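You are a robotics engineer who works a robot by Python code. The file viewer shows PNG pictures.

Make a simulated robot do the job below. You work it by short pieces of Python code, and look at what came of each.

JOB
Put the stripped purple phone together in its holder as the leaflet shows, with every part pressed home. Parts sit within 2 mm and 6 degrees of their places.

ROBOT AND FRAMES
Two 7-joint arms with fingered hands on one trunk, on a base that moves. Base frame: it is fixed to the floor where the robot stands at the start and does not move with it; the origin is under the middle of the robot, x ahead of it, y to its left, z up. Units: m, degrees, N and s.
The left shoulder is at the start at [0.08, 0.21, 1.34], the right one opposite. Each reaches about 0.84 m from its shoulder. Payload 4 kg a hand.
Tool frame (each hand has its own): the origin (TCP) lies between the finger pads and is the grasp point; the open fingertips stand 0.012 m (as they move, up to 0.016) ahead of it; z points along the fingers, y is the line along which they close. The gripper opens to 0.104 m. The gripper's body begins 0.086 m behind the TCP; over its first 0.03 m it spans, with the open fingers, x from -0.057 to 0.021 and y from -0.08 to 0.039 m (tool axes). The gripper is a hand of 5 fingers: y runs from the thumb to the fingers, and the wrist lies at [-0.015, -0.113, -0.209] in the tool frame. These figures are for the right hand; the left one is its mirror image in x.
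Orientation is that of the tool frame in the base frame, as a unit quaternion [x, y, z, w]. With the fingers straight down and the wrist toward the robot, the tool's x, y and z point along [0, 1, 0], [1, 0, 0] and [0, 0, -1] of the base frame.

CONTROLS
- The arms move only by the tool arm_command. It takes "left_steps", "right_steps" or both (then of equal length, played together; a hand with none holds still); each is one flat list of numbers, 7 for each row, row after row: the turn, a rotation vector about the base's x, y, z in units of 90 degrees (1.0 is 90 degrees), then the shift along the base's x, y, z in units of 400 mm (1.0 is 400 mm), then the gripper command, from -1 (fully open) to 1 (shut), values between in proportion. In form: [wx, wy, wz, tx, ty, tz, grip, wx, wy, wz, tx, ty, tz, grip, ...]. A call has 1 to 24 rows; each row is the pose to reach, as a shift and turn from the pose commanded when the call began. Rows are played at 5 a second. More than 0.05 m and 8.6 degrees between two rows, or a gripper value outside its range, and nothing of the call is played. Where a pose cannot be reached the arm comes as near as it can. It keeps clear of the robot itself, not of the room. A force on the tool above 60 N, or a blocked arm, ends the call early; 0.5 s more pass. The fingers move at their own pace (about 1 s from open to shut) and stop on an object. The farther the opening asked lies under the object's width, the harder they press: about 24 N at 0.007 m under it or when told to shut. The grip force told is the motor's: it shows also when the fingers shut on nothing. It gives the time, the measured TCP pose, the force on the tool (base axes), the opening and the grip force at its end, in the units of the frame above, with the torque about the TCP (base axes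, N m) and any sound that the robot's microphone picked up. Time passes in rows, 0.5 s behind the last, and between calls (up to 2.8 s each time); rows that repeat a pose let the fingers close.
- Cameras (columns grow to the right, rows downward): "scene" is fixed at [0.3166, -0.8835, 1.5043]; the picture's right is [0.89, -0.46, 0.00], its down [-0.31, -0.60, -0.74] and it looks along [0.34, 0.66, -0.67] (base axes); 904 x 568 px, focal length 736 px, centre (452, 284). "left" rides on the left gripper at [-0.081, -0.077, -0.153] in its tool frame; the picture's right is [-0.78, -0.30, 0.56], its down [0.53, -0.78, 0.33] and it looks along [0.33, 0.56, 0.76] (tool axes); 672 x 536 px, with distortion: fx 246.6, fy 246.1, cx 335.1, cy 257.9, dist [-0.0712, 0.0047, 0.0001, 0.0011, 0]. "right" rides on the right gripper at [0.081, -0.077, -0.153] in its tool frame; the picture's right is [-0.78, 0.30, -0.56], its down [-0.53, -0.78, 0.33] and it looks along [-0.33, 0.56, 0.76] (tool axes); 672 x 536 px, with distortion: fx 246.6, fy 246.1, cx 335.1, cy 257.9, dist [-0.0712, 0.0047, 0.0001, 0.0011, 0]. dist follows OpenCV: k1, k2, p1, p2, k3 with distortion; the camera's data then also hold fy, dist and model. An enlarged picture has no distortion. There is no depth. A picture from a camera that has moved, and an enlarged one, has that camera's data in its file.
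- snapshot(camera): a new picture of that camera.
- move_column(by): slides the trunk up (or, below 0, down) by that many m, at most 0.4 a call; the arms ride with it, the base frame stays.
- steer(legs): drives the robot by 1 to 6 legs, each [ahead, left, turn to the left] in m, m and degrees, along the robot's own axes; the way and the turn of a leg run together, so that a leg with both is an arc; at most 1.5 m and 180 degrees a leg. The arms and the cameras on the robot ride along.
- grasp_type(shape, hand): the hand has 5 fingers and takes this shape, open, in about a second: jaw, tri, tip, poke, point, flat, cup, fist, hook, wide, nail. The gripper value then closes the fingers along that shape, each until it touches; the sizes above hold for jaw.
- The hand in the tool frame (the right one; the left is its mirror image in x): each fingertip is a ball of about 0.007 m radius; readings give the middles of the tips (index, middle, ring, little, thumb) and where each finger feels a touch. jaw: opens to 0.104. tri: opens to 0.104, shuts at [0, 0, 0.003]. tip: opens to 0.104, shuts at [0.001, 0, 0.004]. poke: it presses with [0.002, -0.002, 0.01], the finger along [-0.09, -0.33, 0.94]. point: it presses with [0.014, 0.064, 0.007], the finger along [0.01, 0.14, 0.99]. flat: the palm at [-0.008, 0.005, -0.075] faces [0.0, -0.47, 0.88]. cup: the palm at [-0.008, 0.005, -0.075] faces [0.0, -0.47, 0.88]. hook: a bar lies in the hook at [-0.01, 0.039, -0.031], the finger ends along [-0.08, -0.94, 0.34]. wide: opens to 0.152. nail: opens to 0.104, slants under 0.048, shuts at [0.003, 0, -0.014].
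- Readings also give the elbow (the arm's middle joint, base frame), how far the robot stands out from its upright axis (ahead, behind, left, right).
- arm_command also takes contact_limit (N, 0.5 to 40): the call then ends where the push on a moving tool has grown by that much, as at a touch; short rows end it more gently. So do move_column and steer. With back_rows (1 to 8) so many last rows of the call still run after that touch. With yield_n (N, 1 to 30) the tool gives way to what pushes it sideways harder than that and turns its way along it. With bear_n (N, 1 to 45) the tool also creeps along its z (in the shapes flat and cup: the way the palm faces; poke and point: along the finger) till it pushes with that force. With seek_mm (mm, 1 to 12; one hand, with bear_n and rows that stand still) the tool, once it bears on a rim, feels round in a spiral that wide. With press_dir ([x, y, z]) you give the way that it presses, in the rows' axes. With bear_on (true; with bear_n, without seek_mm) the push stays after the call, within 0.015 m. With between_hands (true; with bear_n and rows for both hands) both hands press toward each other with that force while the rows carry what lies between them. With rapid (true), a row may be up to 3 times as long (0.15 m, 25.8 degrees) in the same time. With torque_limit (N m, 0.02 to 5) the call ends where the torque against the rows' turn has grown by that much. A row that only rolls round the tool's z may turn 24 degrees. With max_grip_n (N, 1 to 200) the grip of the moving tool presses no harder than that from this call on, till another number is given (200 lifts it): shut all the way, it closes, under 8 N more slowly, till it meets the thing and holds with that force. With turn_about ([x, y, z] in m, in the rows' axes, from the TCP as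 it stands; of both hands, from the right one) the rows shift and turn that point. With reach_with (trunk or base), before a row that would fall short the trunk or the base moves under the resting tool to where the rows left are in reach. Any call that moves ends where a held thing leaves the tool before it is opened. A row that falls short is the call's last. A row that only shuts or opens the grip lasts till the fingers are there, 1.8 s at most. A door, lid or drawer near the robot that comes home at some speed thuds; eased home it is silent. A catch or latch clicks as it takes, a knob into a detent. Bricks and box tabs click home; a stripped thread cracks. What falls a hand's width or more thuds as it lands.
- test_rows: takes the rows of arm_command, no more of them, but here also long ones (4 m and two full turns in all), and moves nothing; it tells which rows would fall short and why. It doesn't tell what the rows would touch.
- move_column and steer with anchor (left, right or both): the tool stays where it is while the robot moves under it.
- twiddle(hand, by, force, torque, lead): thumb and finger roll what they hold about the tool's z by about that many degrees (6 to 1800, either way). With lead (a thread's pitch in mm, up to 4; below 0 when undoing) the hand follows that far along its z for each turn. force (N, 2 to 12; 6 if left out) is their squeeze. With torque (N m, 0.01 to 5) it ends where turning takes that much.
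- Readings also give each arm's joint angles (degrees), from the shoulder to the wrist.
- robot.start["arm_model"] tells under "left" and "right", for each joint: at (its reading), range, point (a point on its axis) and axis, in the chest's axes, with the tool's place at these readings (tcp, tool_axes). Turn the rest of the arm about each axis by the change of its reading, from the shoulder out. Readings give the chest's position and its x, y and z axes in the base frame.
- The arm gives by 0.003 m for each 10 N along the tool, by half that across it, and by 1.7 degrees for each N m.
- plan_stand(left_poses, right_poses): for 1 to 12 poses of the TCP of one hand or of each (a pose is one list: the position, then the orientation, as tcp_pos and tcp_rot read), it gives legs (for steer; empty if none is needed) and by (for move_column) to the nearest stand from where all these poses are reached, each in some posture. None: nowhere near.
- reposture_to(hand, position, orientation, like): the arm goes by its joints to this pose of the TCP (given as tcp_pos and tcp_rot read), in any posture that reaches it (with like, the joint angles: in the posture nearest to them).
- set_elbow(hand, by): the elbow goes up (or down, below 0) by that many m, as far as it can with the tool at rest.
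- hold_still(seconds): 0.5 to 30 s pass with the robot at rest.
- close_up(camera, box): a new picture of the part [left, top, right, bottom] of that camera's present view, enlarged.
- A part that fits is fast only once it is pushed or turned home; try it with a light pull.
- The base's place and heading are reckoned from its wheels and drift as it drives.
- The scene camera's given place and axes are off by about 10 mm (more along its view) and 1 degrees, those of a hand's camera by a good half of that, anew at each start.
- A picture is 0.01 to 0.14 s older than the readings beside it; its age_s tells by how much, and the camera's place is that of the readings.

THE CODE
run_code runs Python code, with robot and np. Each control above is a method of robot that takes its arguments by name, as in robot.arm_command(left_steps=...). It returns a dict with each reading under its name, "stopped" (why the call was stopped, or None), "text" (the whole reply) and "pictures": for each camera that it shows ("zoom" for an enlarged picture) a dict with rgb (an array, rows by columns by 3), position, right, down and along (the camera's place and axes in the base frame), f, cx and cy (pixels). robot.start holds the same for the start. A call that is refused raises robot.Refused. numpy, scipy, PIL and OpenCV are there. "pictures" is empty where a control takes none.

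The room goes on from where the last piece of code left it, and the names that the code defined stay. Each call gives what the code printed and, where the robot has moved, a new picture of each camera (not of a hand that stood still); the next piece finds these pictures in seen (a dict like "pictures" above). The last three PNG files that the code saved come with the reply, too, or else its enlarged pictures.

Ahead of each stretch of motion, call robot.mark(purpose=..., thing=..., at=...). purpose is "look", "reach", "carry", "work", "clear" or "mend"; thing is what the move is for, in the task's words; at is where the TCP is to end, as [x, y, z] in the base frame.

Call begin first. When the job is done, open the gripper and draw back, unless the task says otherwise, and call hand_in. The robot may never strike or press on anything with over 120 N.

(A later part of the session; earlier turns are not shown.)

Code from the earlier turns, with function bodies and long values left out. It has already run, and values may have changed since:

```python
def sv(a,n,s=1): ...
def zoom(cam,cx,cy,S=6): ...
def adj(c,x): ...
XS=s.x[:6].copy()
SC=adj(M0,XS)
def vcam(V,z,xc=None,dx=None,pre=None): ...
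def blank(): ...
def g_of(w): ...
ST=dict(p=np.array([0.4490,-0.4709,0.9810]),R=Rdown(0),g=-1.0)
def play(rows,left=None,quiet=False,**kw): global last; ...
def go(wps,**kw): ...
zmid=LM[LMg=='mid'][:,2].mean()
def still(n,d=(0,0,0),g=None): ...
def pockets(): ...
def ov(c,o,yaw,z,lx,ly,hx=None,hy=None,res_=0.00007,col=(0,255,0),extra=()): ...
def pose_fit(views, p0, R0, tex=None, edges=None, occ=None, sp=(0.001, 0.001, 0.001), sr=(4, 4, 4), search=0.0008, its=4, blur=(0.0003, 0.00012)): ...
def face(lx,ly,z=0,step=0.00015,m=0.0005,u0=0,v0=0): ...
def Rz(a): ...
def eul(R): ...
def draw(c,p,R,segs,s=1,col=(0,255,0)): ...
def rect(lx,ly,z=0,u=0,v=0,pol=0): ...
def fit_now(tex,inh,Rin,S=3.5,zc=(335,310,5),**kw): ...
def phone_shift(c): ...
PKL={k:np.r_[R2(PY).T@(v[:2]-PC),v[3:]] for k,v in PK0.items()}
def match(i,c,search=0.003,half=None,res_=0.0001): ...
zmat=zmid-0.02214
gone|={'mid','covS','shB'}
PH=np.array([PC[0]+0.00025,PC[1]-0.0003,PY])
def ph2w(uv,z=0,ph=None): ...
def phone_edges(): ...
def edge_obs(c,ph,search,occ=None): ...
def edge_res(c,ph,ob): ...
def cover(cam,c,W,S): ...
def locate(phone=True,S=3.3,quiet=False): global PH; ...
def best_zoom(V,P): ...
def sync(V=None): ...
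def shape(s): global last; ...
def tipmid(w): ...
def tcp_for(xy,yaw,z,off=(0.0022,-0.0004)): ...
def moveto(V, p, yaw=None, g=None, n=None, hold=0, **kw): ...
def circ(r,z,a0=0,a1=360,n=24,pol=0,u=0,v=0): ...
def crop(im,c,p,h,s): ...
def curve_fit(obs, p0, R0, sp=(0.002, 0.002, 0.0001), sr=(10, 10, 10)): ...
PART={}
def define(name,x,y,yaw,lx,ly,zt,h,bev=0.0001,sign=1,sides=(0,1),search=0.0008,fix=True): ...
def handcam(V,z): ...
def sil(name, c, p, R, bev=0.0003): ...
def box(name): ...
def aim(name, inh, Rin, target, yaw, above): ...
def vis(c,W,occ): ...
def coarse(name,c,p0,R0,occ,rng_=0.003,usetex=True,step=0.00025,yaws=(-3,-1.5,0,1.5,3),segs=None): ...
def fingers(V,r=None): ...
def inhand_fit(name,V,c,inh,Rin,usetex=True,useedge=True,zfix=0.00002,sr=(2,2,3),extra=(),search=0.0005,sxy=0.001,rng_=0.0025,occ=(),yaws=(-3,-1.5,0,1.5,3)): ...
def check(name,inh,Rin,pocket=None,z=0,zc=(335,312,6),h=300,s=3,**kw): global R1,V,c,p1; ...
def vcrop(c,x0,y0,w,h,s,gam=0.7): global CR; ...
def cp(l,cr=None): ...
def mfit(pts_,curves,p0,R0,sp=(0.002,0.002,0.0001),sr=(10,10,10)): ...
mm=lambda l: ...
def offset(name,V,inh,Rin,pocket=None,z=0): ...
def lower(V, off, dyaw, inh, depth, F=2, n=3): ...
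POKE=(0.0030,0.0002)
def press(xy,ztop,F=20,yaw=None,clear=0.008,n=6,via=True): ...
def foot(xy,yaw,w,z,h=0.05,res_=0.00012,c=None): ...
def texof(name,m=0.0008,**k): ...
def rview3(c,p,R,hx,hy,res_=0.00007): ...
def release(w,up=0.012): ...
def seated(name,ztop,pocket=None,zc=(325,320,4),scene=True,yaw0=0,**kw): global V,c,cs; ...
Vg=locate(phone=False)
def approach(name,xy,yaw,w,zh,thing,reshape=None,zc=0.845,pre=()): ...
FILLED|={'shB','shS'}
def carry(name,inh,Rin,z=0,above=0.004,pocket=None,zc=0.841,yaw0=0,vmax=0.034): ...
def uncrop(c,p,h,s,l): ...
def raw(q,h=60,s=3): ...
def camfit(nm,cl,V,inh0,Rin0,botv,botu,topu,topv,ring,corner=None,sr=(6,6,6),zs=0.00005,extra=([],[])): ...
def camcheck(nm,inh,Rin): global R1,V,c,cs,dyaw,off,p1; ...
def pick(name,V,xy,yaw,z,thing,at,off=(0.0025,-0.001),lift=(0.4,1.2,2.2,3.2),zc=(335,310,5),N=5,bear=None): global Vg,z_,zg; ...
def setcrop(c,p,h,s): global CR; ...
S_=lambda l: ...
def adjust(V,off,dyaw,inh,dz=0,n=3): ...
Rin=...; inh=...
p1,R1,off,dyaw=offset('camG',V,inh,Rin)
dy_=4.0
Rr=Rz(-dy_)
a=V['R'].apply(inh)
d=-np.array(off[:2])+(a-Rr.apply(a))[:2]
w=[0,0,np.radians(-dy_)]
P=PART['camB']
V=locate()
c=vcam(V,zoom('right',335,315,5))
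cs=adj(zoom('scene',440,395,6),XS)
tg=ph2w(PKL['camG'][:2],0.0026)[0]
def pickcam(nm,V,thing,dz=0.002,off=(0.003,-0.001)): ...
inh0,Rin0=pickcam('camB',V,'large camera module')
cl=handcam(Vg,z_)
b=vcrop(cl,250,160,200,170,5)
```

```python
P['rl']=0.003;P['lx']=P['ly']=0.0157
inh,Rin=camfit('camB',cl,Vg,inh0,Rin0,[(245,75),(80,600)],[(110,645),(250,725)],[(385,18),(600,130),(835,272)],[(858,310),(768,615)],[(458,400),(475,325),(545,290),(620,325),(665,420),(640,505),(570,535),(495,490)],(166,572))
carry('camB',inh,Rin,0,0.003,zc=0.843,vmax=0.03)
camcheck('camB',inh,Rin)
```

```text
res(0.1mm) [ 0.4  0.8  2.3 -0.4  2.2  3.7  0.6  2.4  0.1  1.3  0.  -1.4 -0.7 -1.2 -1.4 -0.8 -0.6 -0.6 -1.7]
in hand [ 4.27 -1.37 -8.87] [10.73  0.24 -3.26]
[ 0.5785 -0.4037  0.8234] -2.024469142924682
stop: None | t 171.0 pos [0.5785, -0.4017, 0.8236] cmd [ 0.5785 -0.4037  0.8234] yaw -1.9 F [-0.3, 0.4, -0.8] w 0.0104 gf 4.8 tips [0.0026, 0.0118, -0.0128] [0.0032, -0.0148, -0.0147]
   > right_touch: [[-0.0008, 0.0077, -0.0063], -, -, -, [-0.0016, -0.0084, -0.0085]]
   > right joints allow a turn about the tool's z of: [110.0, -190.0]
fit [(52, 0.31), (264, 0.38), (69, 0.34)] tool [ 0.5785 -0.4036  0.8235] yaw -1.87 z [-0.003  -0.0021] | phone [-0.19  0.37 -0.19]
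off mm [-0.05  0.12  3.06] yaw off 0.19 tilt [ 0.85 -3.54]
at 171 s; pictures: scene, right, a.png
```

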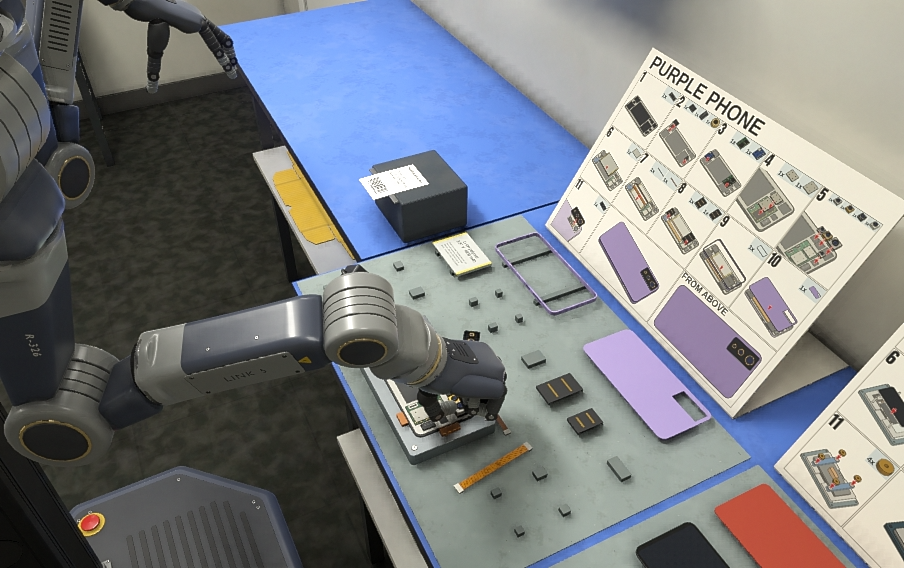

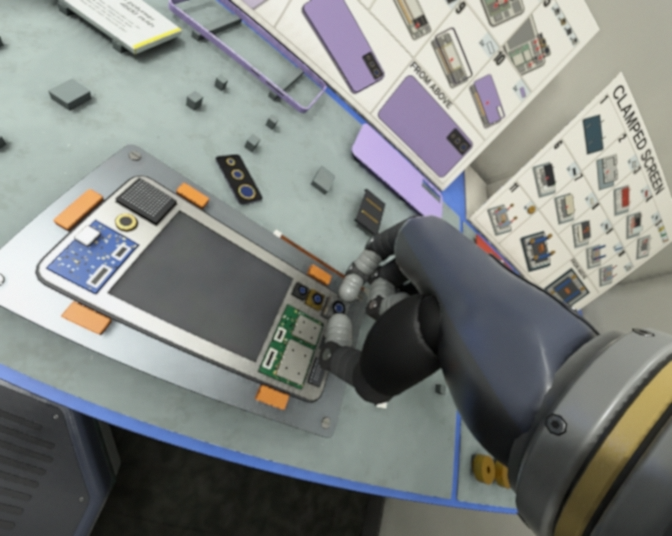

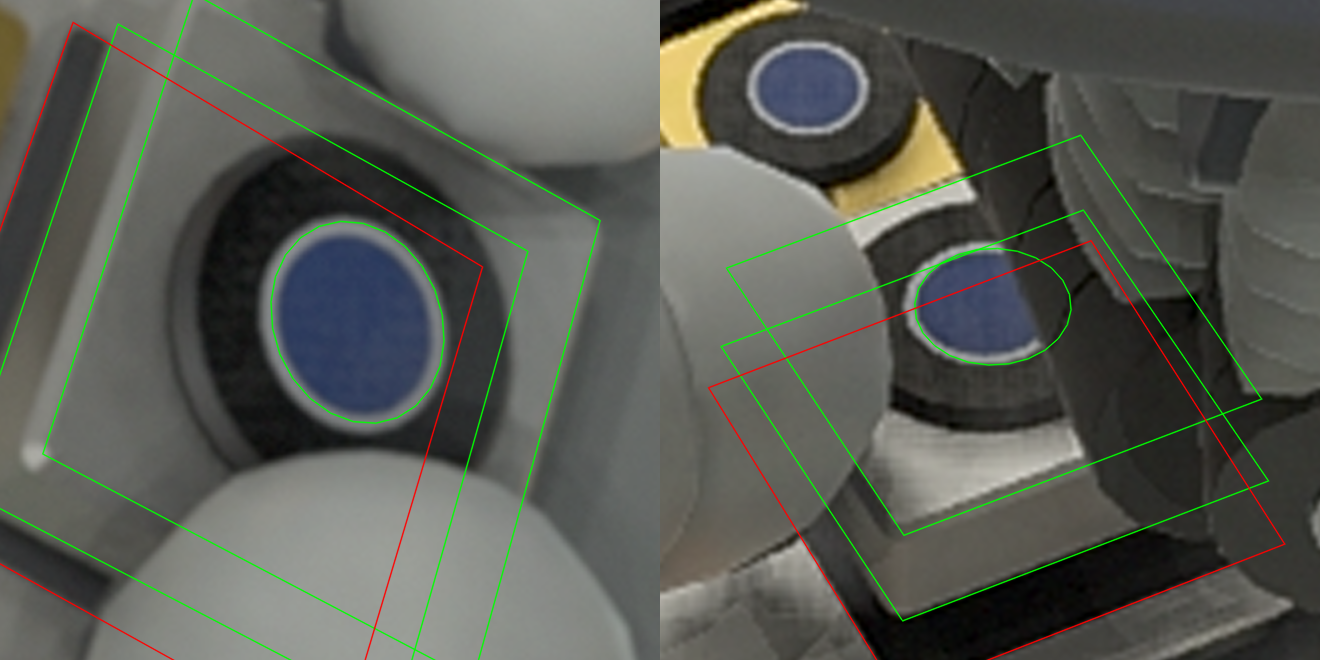

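```python
lower(V,off+[-0.0001,0.0001,0],0,inh,0.003,F=3,n=4)
camcheck('camB',inh,Rin)
```

```text
stop: None | t 172.2 pos [0.5785, -0.4026, 0.8184] cmd [ 0.5786 -0.4038  0.8184] yaw -1.9 F [0.0, -1.0, 2.2] w 0.011 gf 4.9 tips [0.0026, 0.0118, -0.0128] [0.0032, -0.0148, -0.0147]
   > right_mean force: [-0.47, -1.61, 2.84]
   > right_touch: [[-0.0005, 0.0075, -0.0081], -, -, -, [-0.0017, -0.009, -0.0072]]
   > right joints allow a turn about the tool's z of: [210.0, -190.0]
   > heard: snap
fit [(48, 0.3), (253, 0.36), (57, 0.23)] tool [ 0.5787 -0.404   0.8185] yaw -1.89 z [-0.0031 -0.0019] | phone [-0.13  0.41 -0.12]
off mm [ 0.07 -0.33 -1.87] yaw off 0.10 tilt [ 0.86 -3.53]
at 172 s; pictures: scene, right, a.png
```

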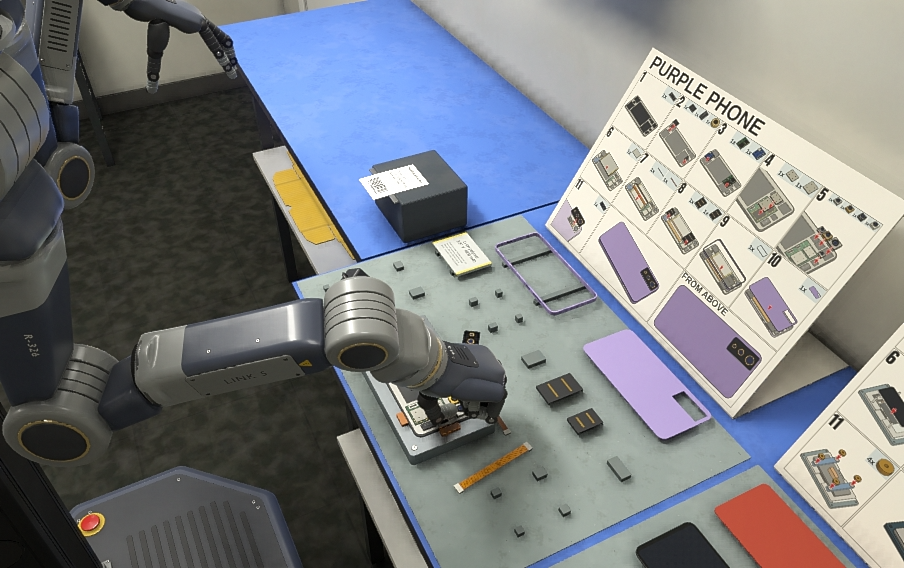

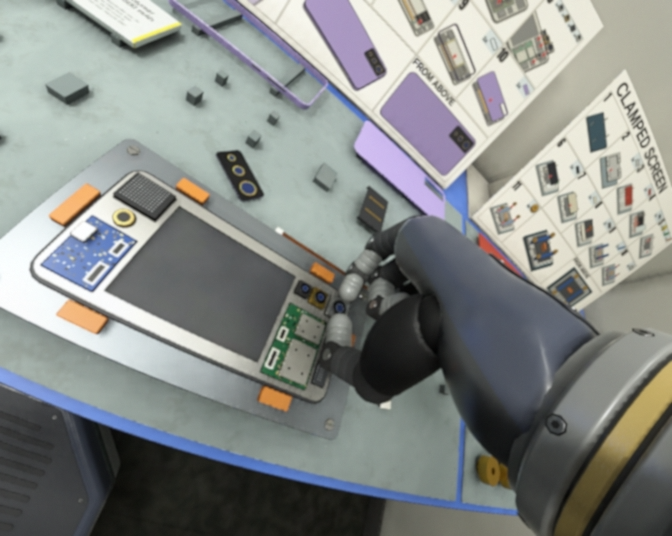

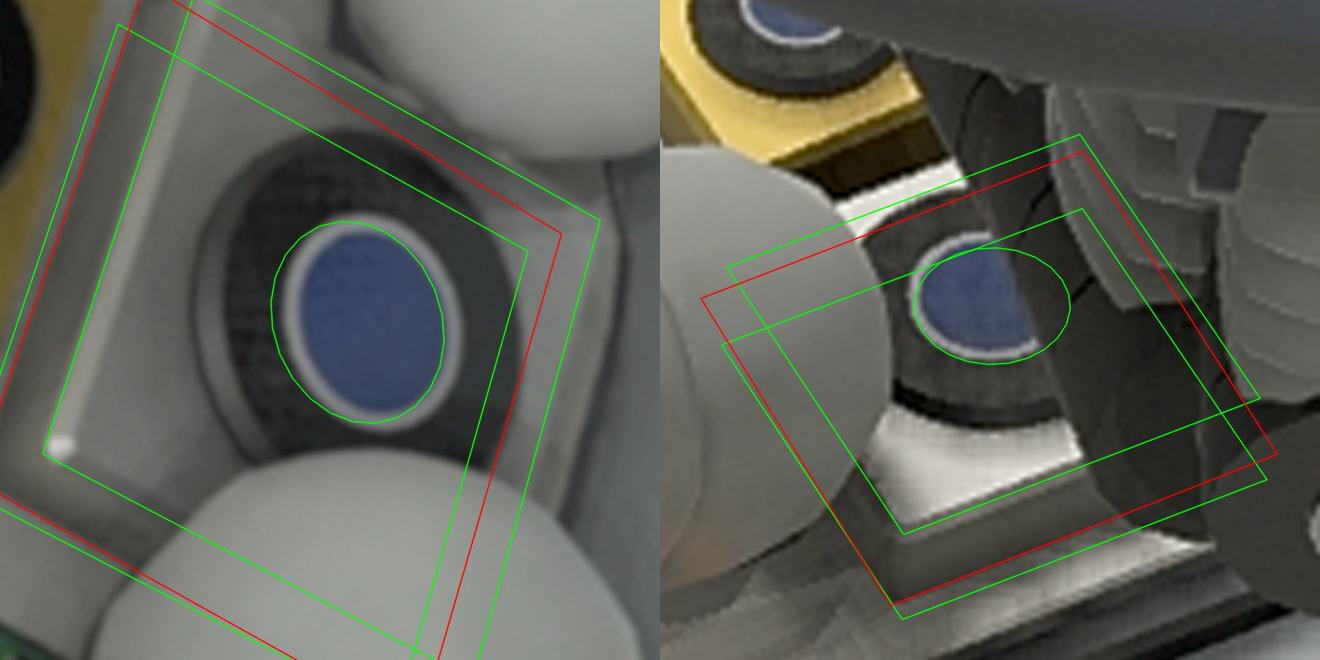

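```python
FILLED.add('camB')
robot.mark(purpose='clear',thing='large camera module',at=[0.58,-0.404,0.83])
release(0.018,0.011);sync()
P=PART['camW'];P['yaw']=-1.0
approach('camW',P['p'],P['yaw'],0.011,P['p'][2]-0.003,'white camera module',zc=0.84,pre=[(np.r_[0.572,-0.37,0.839],None,None)])
V=locate();c=vcam(V,zoom('right',335,315,5))
cs=adj(zoom('scene',445,402,6),XS);tg=ph2w(PKL['camB'][:2],0.003)[0]
sv(np.hstack([ov(cc,P['p'],P['yaw'],P['p'][2],P['lx'],P['ly'],0.014,0.014,0.00006) for cc in (c,SC)]+[ov(cs,tg,PH[2],tg[2],0.016,0.016,0.014,0.014,0.00006)]),'a.png')
```

```text
stop: None | t 176.7 pos [0.5189, -0.1738, 0.8109] cmd [ 0.5184 -0.1739  0.81  ] yaw -1.0 F [0.6, -0.4, 0.6] w 0.0108 gf 0.0 tips [0.0035, 0.0125, -0.0134] [0.0033, -0.0139, -0.0151]
   > right joints allow a turn about the tool's z of: [60.0, -240.0]
fit [(42, 0.22), (223, 0.23)] tool [ 0.5193 -0.1747  0.8107] yaw -0.98 z [-0.0014  0.0019] | phone [-0.12  0.44 -0.08]
at 177 s; pictures: scene, right, a.png
```

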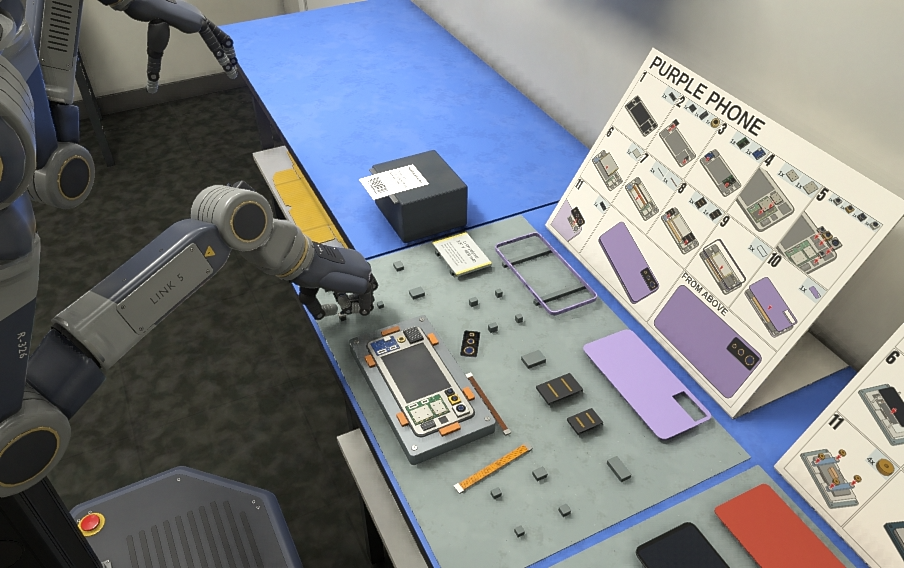

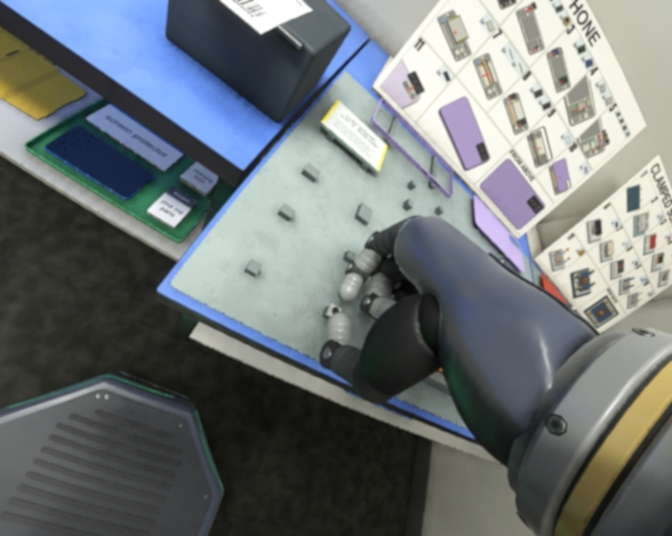

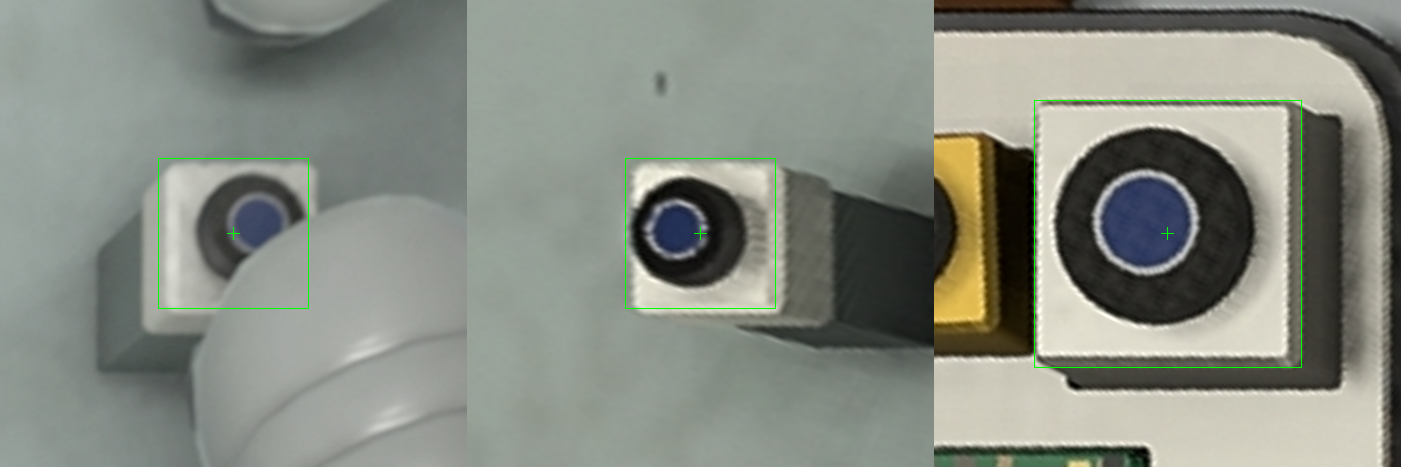

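```python
P['p']+=[-0.0002,-0.00025,0];P['h']=0.0032;gone.add('white')
inh0,Rin0=pickcam('camW',V,'white camera module',dz=0.0015,off=(0.0028,-0.0018))
cl=handcam(Vg,z_);b=vcrop(cl,275,185,140,125,7);sv(b,'b.png')
V=locate(phone=False);cl=vcam(V,z_);cs=adj(zoom('scene',340,297,6),XS);p1=V['p']+V['R'].apply(inh0);sv(crop(draw(cs,p1,Rz(0),[],6),cs,p1,300,6),'a.png')
```

```text
stop: None | t 177.6 pos [0.5195, -0.1733, 0.8047] cmd [ 0.5195 -0.1748  0.8039] yaw -1.0 F [-0.1, 0.4, 0.4] w 0.0108 gf 0.1 tips [0.0035, 0.0125, -0.0134] [0.0033, -0.0139, -0.0151]
   > right joints allow a turn about the tool's z of: [70.0, -240.0]
stop: None | t 178.7 pos [0.5197, -0.1732, 0.8049] cmd [ 0.5195 -0.1748  0.8039] yaw -1.0 F [-0.5, 0.2, -0.7] w 0.0043 gf 4.8 tips [0.0043, 0.0083, -0.0141] [0.0032, -0.0125, -0.0152]
   > right_mean force: [0.22, 0.08, 0.27]
   > right_touch: [[-0.0005, 0.0025, -0.0084], -, -, -, [-0.0009, -0.0076, -0.0077]]
   > right joints allow a turn about the tool's z of: [70.0, -240.0]
fit [(42, 0.2)] tool [ 0.5192 -0.175   0.8044] yaw -0.96 z [-0.0002  0.0022] | phone [-0.12  0.44 -0.08]
stop: None | t 180.0 pos [0.5192, -0.174, 0.8299] cmd [ 0.5192 -0.175   0.83  ] yaw -1.0 F [1.1, 0.3, -0.2] w 0.0043 gf 5.2 tips [0.0043, 0.0083, -0.0141] [0.0032, -0.0125, -0.0152]
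   > right_touch: [[-0.0012, 0.0017, -0.0084], -, -, -, [-0.0015, -0.0073, -0.0082]]
   > right joints allow a turn about the tool's z of: [60.0, -250.0]
[ 0.0031 -0.0014 -0.0086]
fit [(44, 0.14)] tool [ 0.5191 -0.1749  0.8295] yaw -0.90 z [-0.0002  0.0022] | phone [-0.12  0.44 -0.08]
at 180 s; pictures: scene, right, b.png, a.png
```

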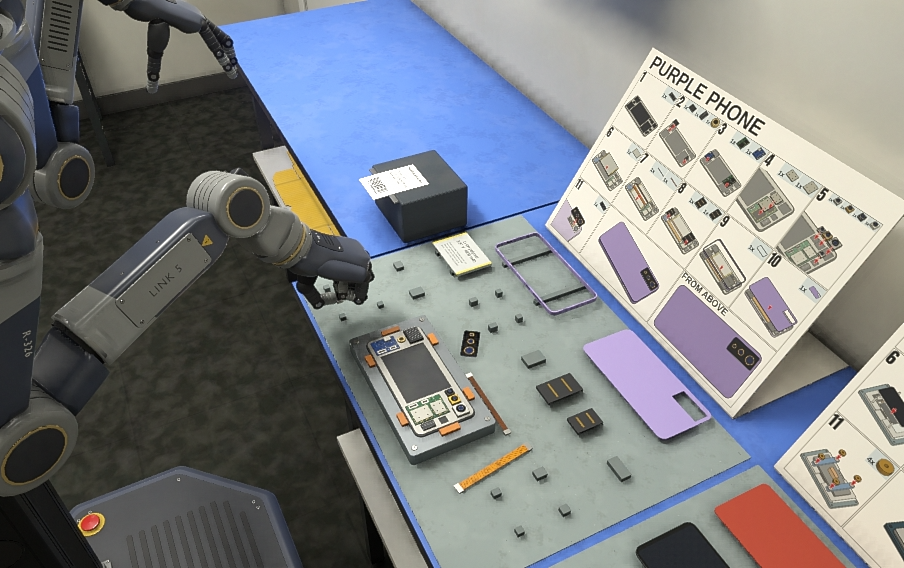

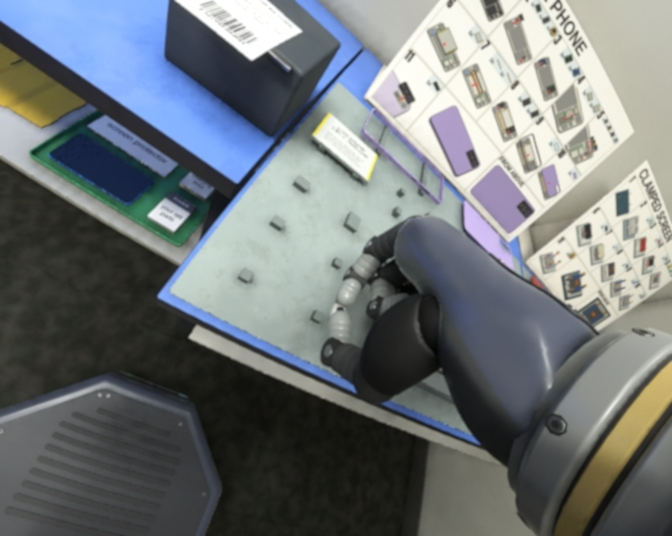

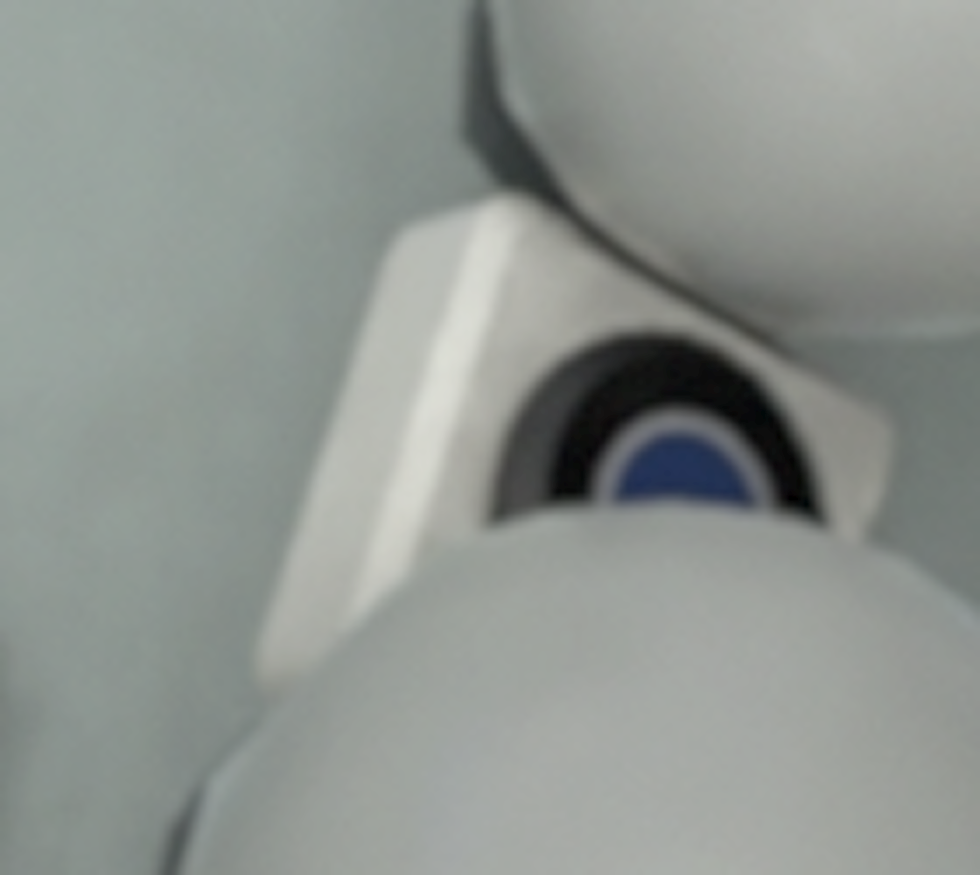

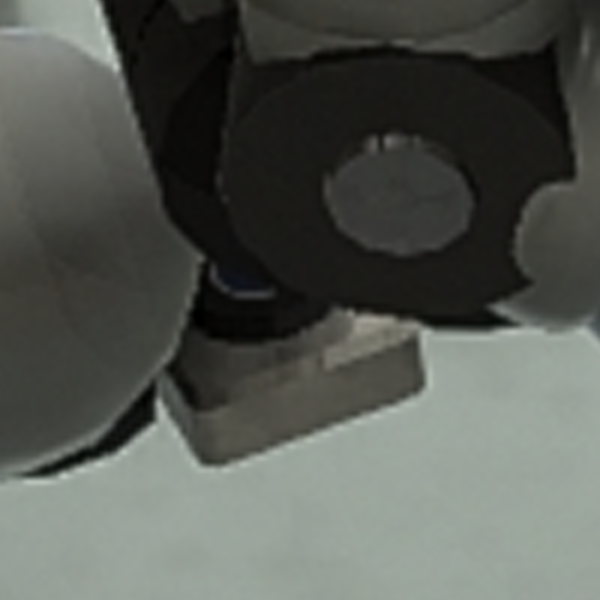

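```python
P['lx']=P['ly']=0.0088;P['rl']=0.0016
S_=lambda l:uncrop(cs,p1,300,6,l);bt=rect(0.0088,0.0088,-0.0029)
ex=([],[(cs,[bt[2]],S_([(235,462),(410,398)])),(cs,[bt[1]],S_([(198,458),(165,402)])),(cs,[rect(0.0088,0.0088,-0.0004)[2]],S_([(215,408),(410,335)])),(cs,[((0.0044,-0.0042,-0.0004),(0.0044,-0.0042,-0.0029),0)],S_([(421,345),(425,380)]))])
inh,Rin=camfit('camW',cl,V,inh0,Rin0,[(392,245),(325,450),(257,660)],[],[(530,197),(650,270),(800,368),(875,410)],[(888,450),(868,530)],[(603,492),(630,437),(680,418),(730,440),(765,497)],None,zs=0.002,extra=ex)
sync(V);carry('camW',inh,Rin,0,0.0036,zc=0.843,vmax=0.028)
camcheck('camW',inh,Rin)
```

```text
res(0.1mm) [ 3.5  1.8 -0.1  0.4  0.6 -0.1  0.6 -0.   1.3  0.  -0.1  0.   0.4  0.9  2.6  1.1  0.3  1.4 -0.1 -2.4 -0.1  1. ]
in hand [ 2.83 -2.84 -9.73] [-2.21 -2.52 -0.96]
[ 0.5561 -0.405   0.8218] -0.05056020236877812
stop: None | t 182.8 pos [0.5547, -0.4048, 0.8208] cmd [ 0.5561 -0.405   0.8218] yaw 0.1 F [-0.1, -0.1, 0.2] w 0.0043 gf 5.2 tips [0.0043, 0.0083, -0.0141] [0.0032, -0.0125, -0.0152]
   > right_touch: [[-0.0012, 0.0016, -0.0078], -, -, -, [-0.0006, -0.0067, -0.008]]
   > right joints allow a turn about the tool's z of: [110.0, -200.0]
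fit [(48, 0.33), (394, 0.41), (34, 0.36)] tool [ 0.5559 -0.406   0.821 ] yaw 0.12 z [-0.0078 -0.0009] | phone [-0.14  0.41 -0.11]
off mm [-0.06 -0.89  2.8 ] yaw off 0.21 tilt [-2.1  -1.09]
at 183 s; pictures: scene, right, a.png
```

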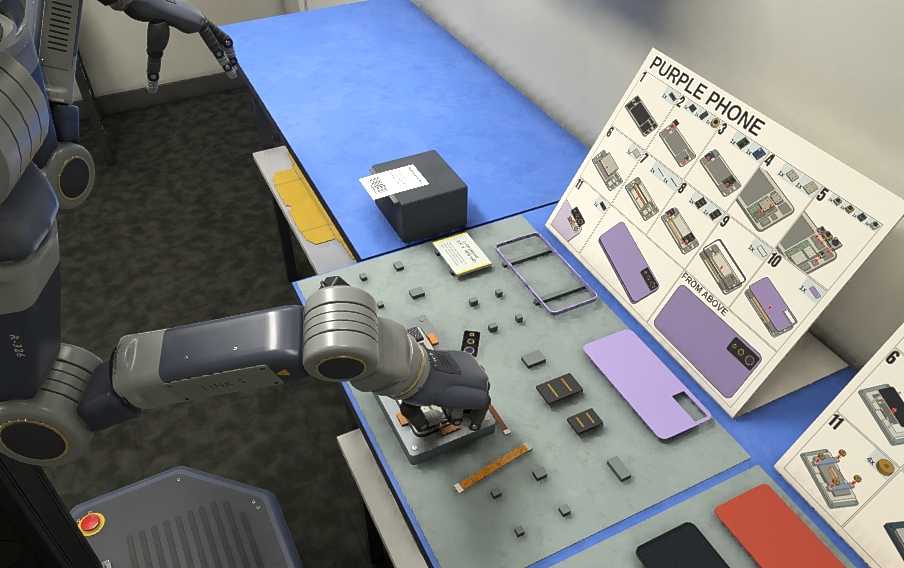

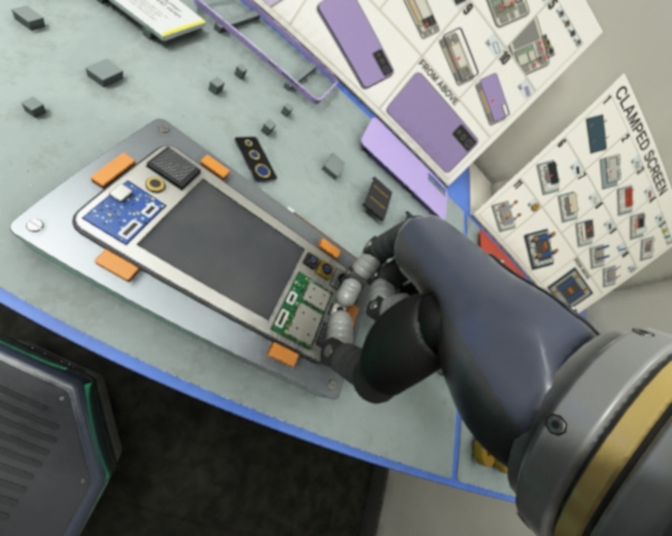

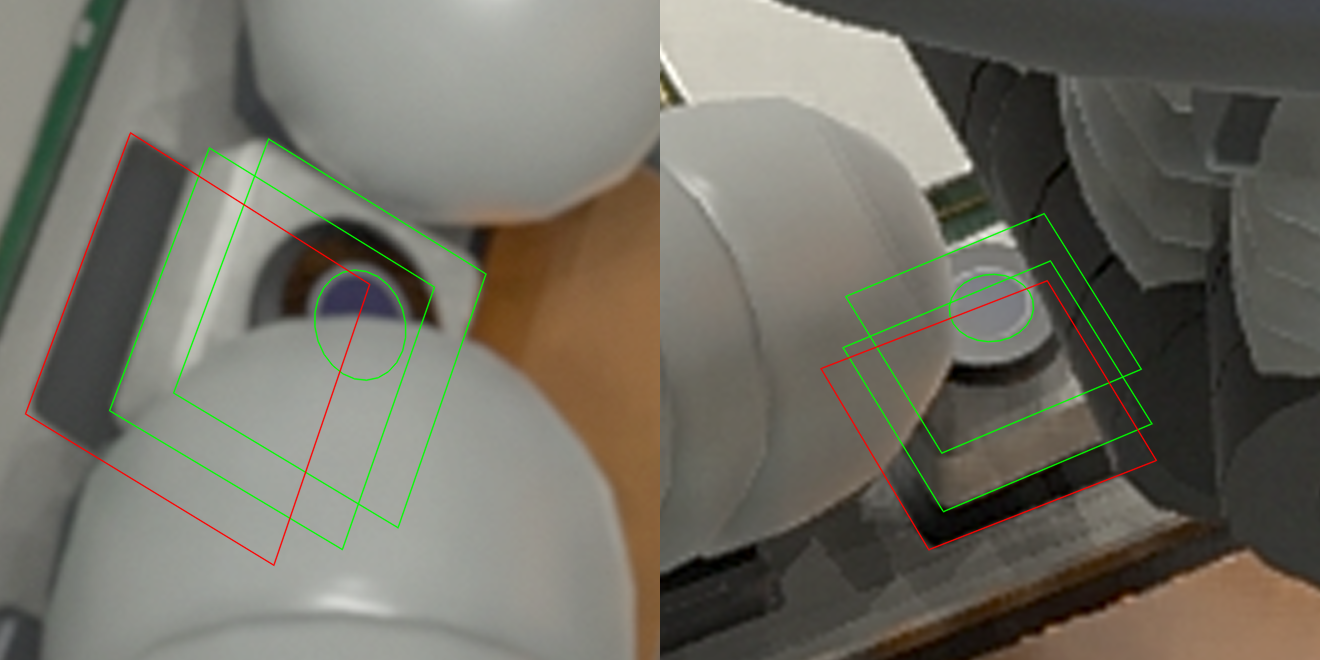

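```python
sync(V);d=np.array([0.00005,0.00075])
play([[0,0,0,*d,0,1]]+[[0,0,0,*d,-0.0008,1]]*4,bear_n=3)
camcheck('camW',inh,Rin)
```

```text
stop: None | t 184.1 pos [0.556, -0.4047, 0.8199] cmd [ 0.556  -0.4052  0.8199] yaw -0.2 F [-2.0, -1.3, 2.8] w 0.0048 gf 5.4 tips [0.0045, 0.0066, -0.0145] [0.0032, -0.0125, -0.0152]
   > right_mean force: [-0.81, -1.15, 3.78]
   > right_touch: [[0.0014, 0.0081, -0.009], -, -, -, [-0.0011, -0.0077, -0.0091]]
   > right joints allow a turn about the tool's z of: [110.0, -200.0]
fit [(52, 0.35), (365, 0.45), (33, 0.4)] tool [ 0.5566 -0.4052  0.82  ] yaw 0.05 z [-0.0014 -0.0027] | phone [-0.12  0.43 -0.09]
off mm [ 0.53 -0.15  1.8 ] yaw off 0.12 tilt [-2.46 -1.2 ]
at 184 s; pictures: scene, a.png
```

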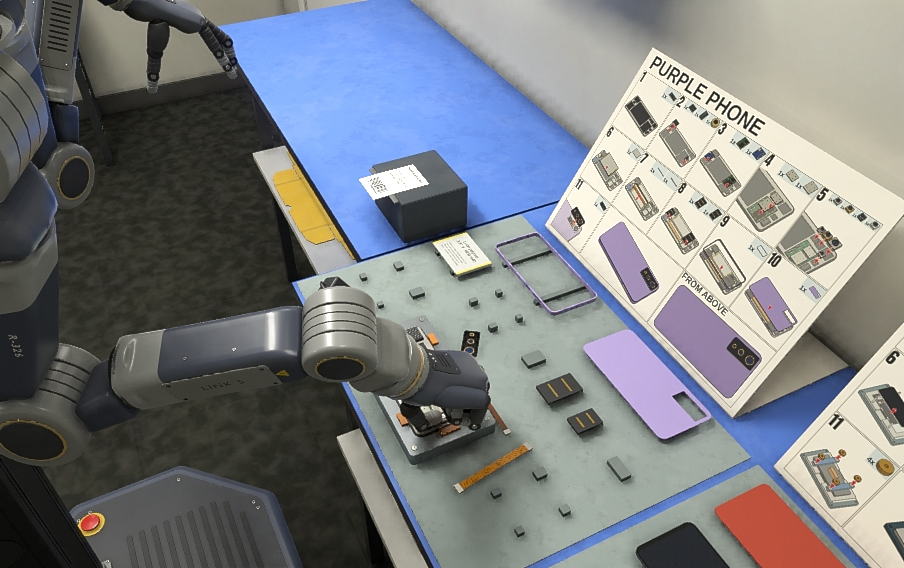

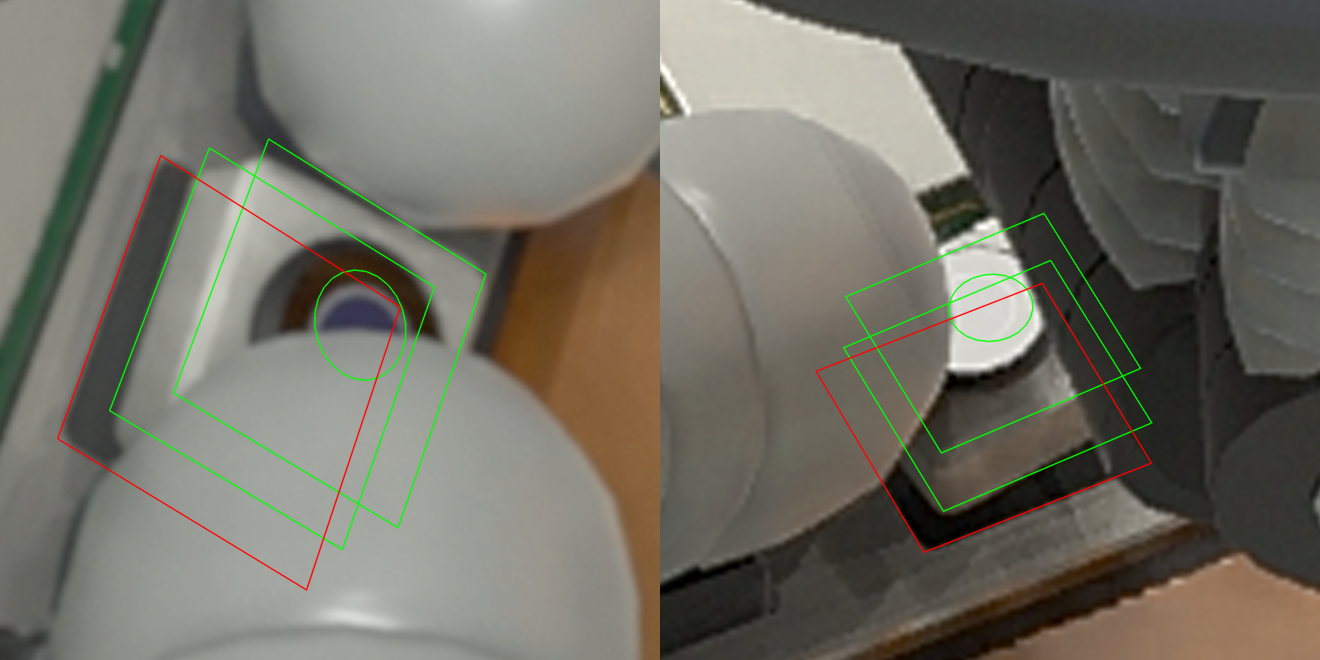

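```python
play(still(3,(0,0,0.0008)),max_grip_n=1.5)
camcheck('camW',inh,Rin)
```

```text
stop: None | t 185.2 pos [0.5561, -0.4046, 0.8203] cmd [ 0.556  -0.4052  0.8207] yaw -0.2 F [-2.0, -1.7, 3.6] w 0.0037 gf 1.1 tips [0.004, 0.0069, -0.0132] [0.0019, -0.0121, -0.0144]
   > right_mean force: [-0.66, -1.42, 3.45]
   > right_touch: [[0.0018, 0.0104, -0.008], -, -, -, [-0.0002, -0.007, -0.008]]
   > right joints allow a turn about the tool's z of: [110.0, -200.0]
fit [(52, 0.43), (370, 0.44), (34, 0.34)] tool [ 0.5568 -0.4051  0.8205] yaw 0.05 z [-0.0025 -0.0028] | phone [-0.03  0.45 -0.03]
off mm [ 0.55 -0.04  2.24] yaw off 0.05 tilt [-2.4  -1.21]
at 185 s; pictures: scene, a.png
```

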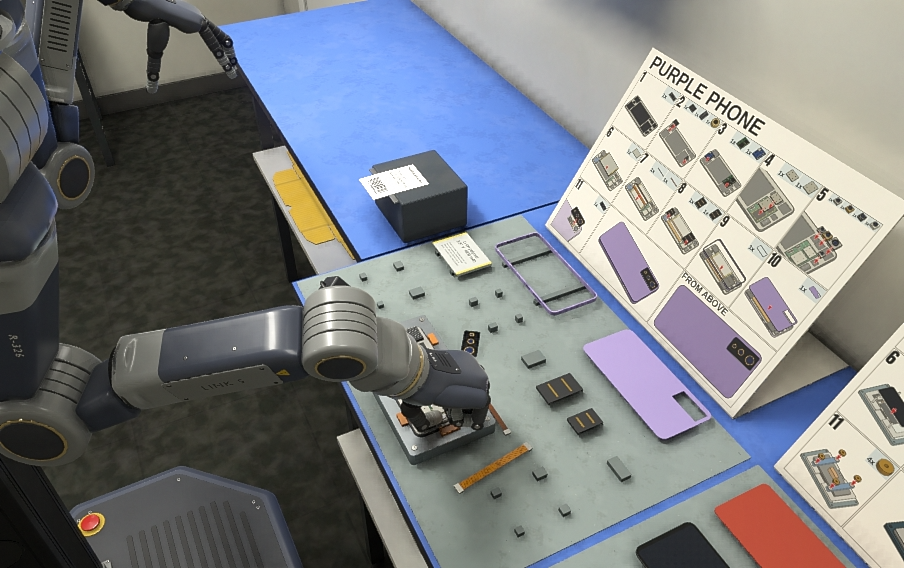

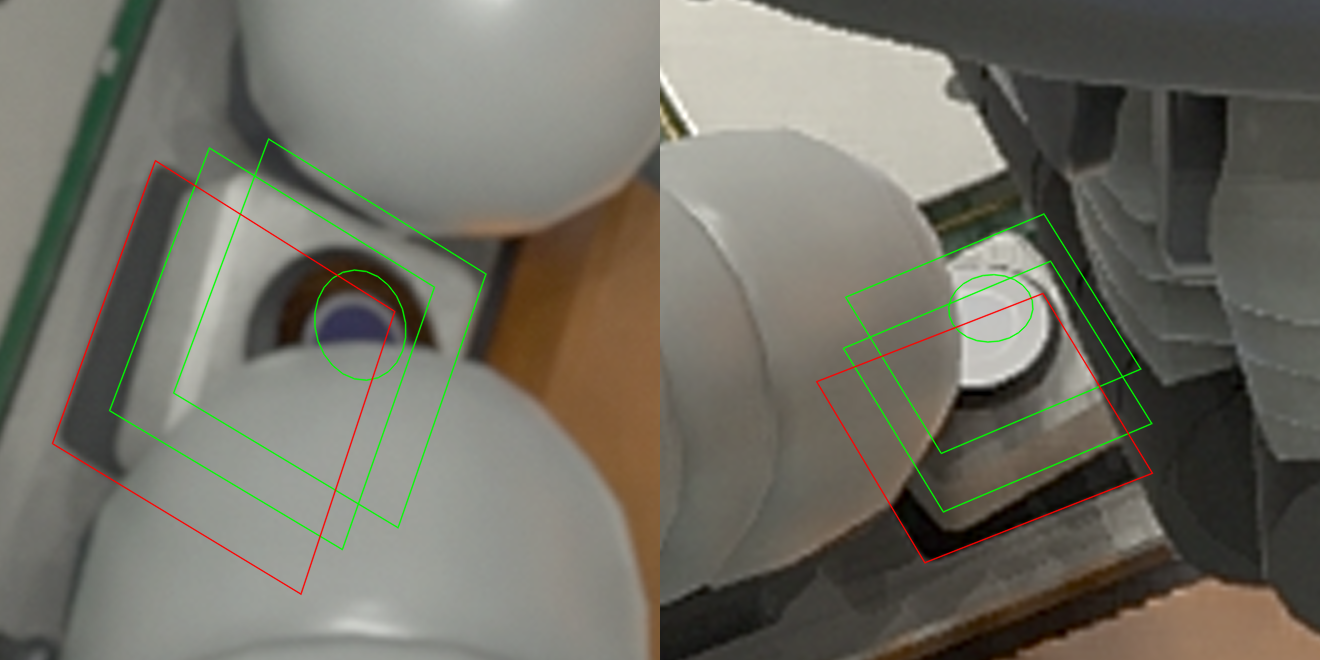

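```python
robot.mark(purpose='work',thing='white camera module',at=[0.555,-0.405,0.837])
g=g_of(0.010)
play([[0,0,0,0,0,0.0003,g],[0,0,0,0,0,0.001,g],[0,0,0,0,0,0.004,g],[0,0,0,0,0,0.009,g]],max_grip_n=5)
V=locate();tg=ph2w(PKL['camW'][:2],0.0025)[0];c=vcam(V,zoom('right',325,320,6));cs=adj(zoom('scene',445,412,6),XS)
sv(np.hstack([ov(cc,tg,PH[2],tg[2],0.0088,0.0088,0.012,0.012,0.00005) for cc in (c,cs)]),'a.png')
```

```text
stop: None | t 186.9 pos [0.5567, -0.4025, 0.8272] cmd [ 0.556  -0.4052  0.8297] yaw 0.2 F [-1.0, -0.5, 0.3] w 0.011 gf 0.1 tips [0.003, 0.0128, -0.0143] [0.0018, -0.0125, -0.0151]
   > right joints allow a turn about the tool's z of: [110.0, -200.0]
fit [(48, 0.25), (289, 0.42), (45, 0.45)] tool [ 0.5568 -0.4042  0.8277] yaw 0.12 z [-0.0064 -0.0024] | phone [0.25 0.4  0.17]
at 187 s; pictures: scene, right, a.png
```

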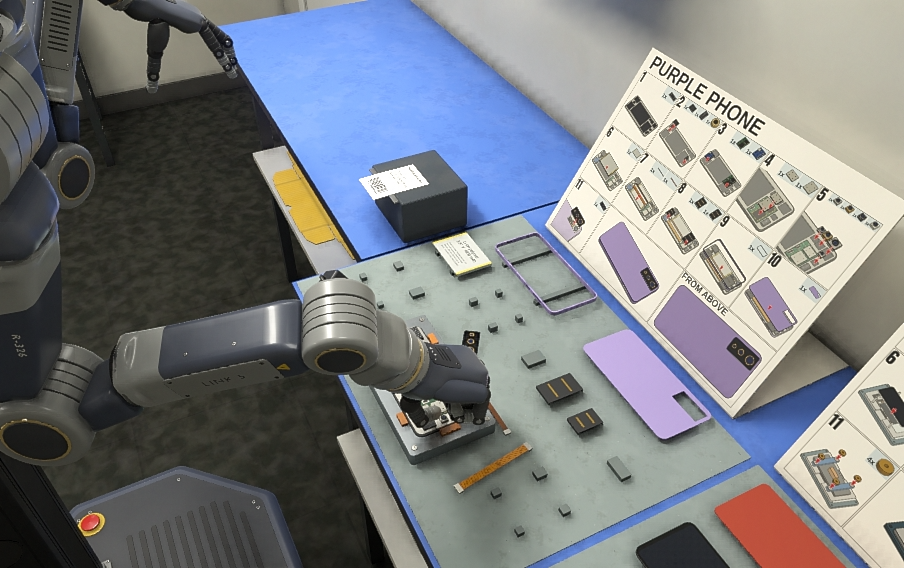

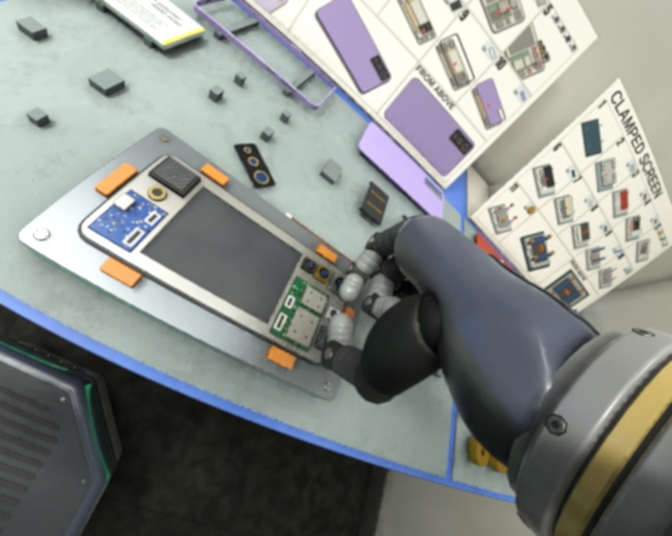

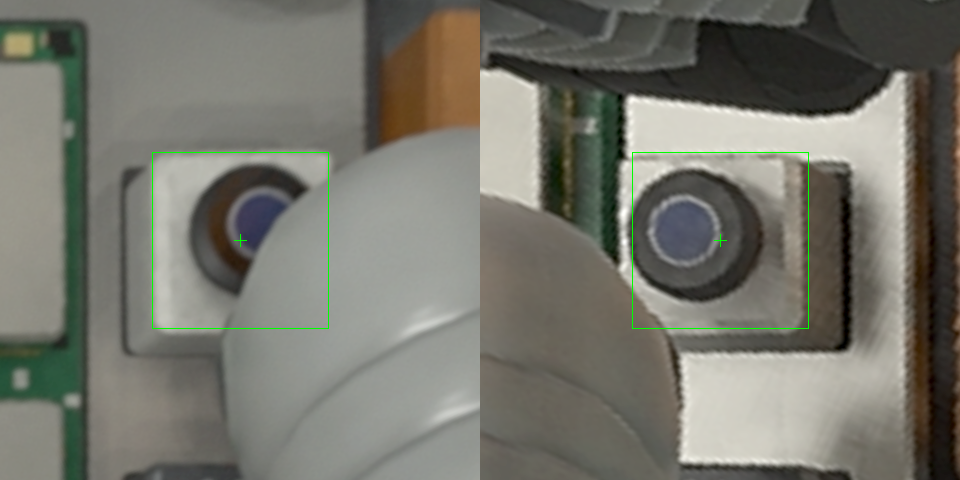

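```python
print(ST, FILLED, gone, PH)
blank()
```

```text
{'p': array([ 0.556 , -0.4052,  0.8297]), 'R': Rotation.from_matrix(array([[ 0.0009,  1.    ,  0.    ],
                            [ 1.    , -0.0009,  0.    ],
                            [ 0.    ,  0.    , -1.    ]])), 'g': 0.8076923076923077} {'sub', 'camB', 'spk', 'camS', 'shS', 'camG', 'shB', 'ear', 'main', 'vib'} {'sub', 'camB', 'white', 'covS', 'camW', 'camS', 'big', 'shS', 'camG', 'shB', 'mid', 'black', 'gold', 'main', 'vib'} [ 0.5564 -0.3297 -1.1096]
at 187 s; pictures: z.png
```

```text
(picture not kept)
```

```python
print(POKE)
blank()
```

```text
(0.003, 0.0002)
at 187 s; pictures: z.png
```

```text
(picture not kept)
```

```python
blank()
```

```text
at 187 s; pictures: z.png
```

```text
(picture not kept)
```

```python
sync(V)
xy=ph2w(PKL['camW'][:2])[0]
robot.mark(purpose='work',thing='white camera module',at=list(tcp_for(xy,0,zmid+0.0135,POKE)))
go([(tcp_for(xy,0,0.852,POKE),None,None)],vmax=0.012,quiet=True)
shape('poke')
V=locate();sync(V)
r=press(xy,zmid+0.0045,F=12)
print(r['text'][-600:])
blank()
```

```text
fit [(70, 0.27), (312, 0.45), (74, 0.36)] tool [ 0.5541 -0.4049  0.8518] yaw 0.10 z [-0.0064 -0.0021] | phone [0.25 0.41 0.16]
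stop: None | t 192.9 pos [0.5546, -0.4029, 0.8365] cmd [ 0.5539 -0.4053  0.8365] yaw 0.0 F [0.8, 1.5, 10.3] w 0.0002 gf 0.1 tips [0.0033, -0.0019, 0.0018] [0.0058, -0.004, -0.0401]
   > right_mean force: [1.97, -0.18, 11.26]
   > right_touch: [[0.005, 0.0022, 0.0092], -, -, -, -]
   > right joints allow a turn about the tool's z of: [110.0, -200.0]
   > heard: snap
 [-0.0086, -0.0037, -0.0469], [-0.0248, -0.0069, -0.0553], [-0.0374, -0.009, -0.0622], [0.0058, -0.004, -0.0401]]
right_touch: [[0.005, 0.0022, 0.0092], -, -, -, -]
right_joint angles: [23.2, -2.5, 3.4, 108.9, 16.7, -72.6, -26.6]
right_elbow: [0.1851, -0.294, 0.9387]
right joints allow a turn about the tool's z of: [110.0, -200.0]
trunk travel left (down, up): [-0.615, 0.225]
robot x, y, heading: [0.1363, -0.0982, 0.0]
stands out: [0.46, 0.27, 0.381, 0.369]
chest position: [0.1362, -0.0971, 1.2398]
chest axes: [[1.0, 0.0012, -0.0005], [-0.0012, 1.0, -0.0008], [0.0005, 0.0008, 1.0]]
heard: snap
at 193 s; pictures: scene, right, z.png
```

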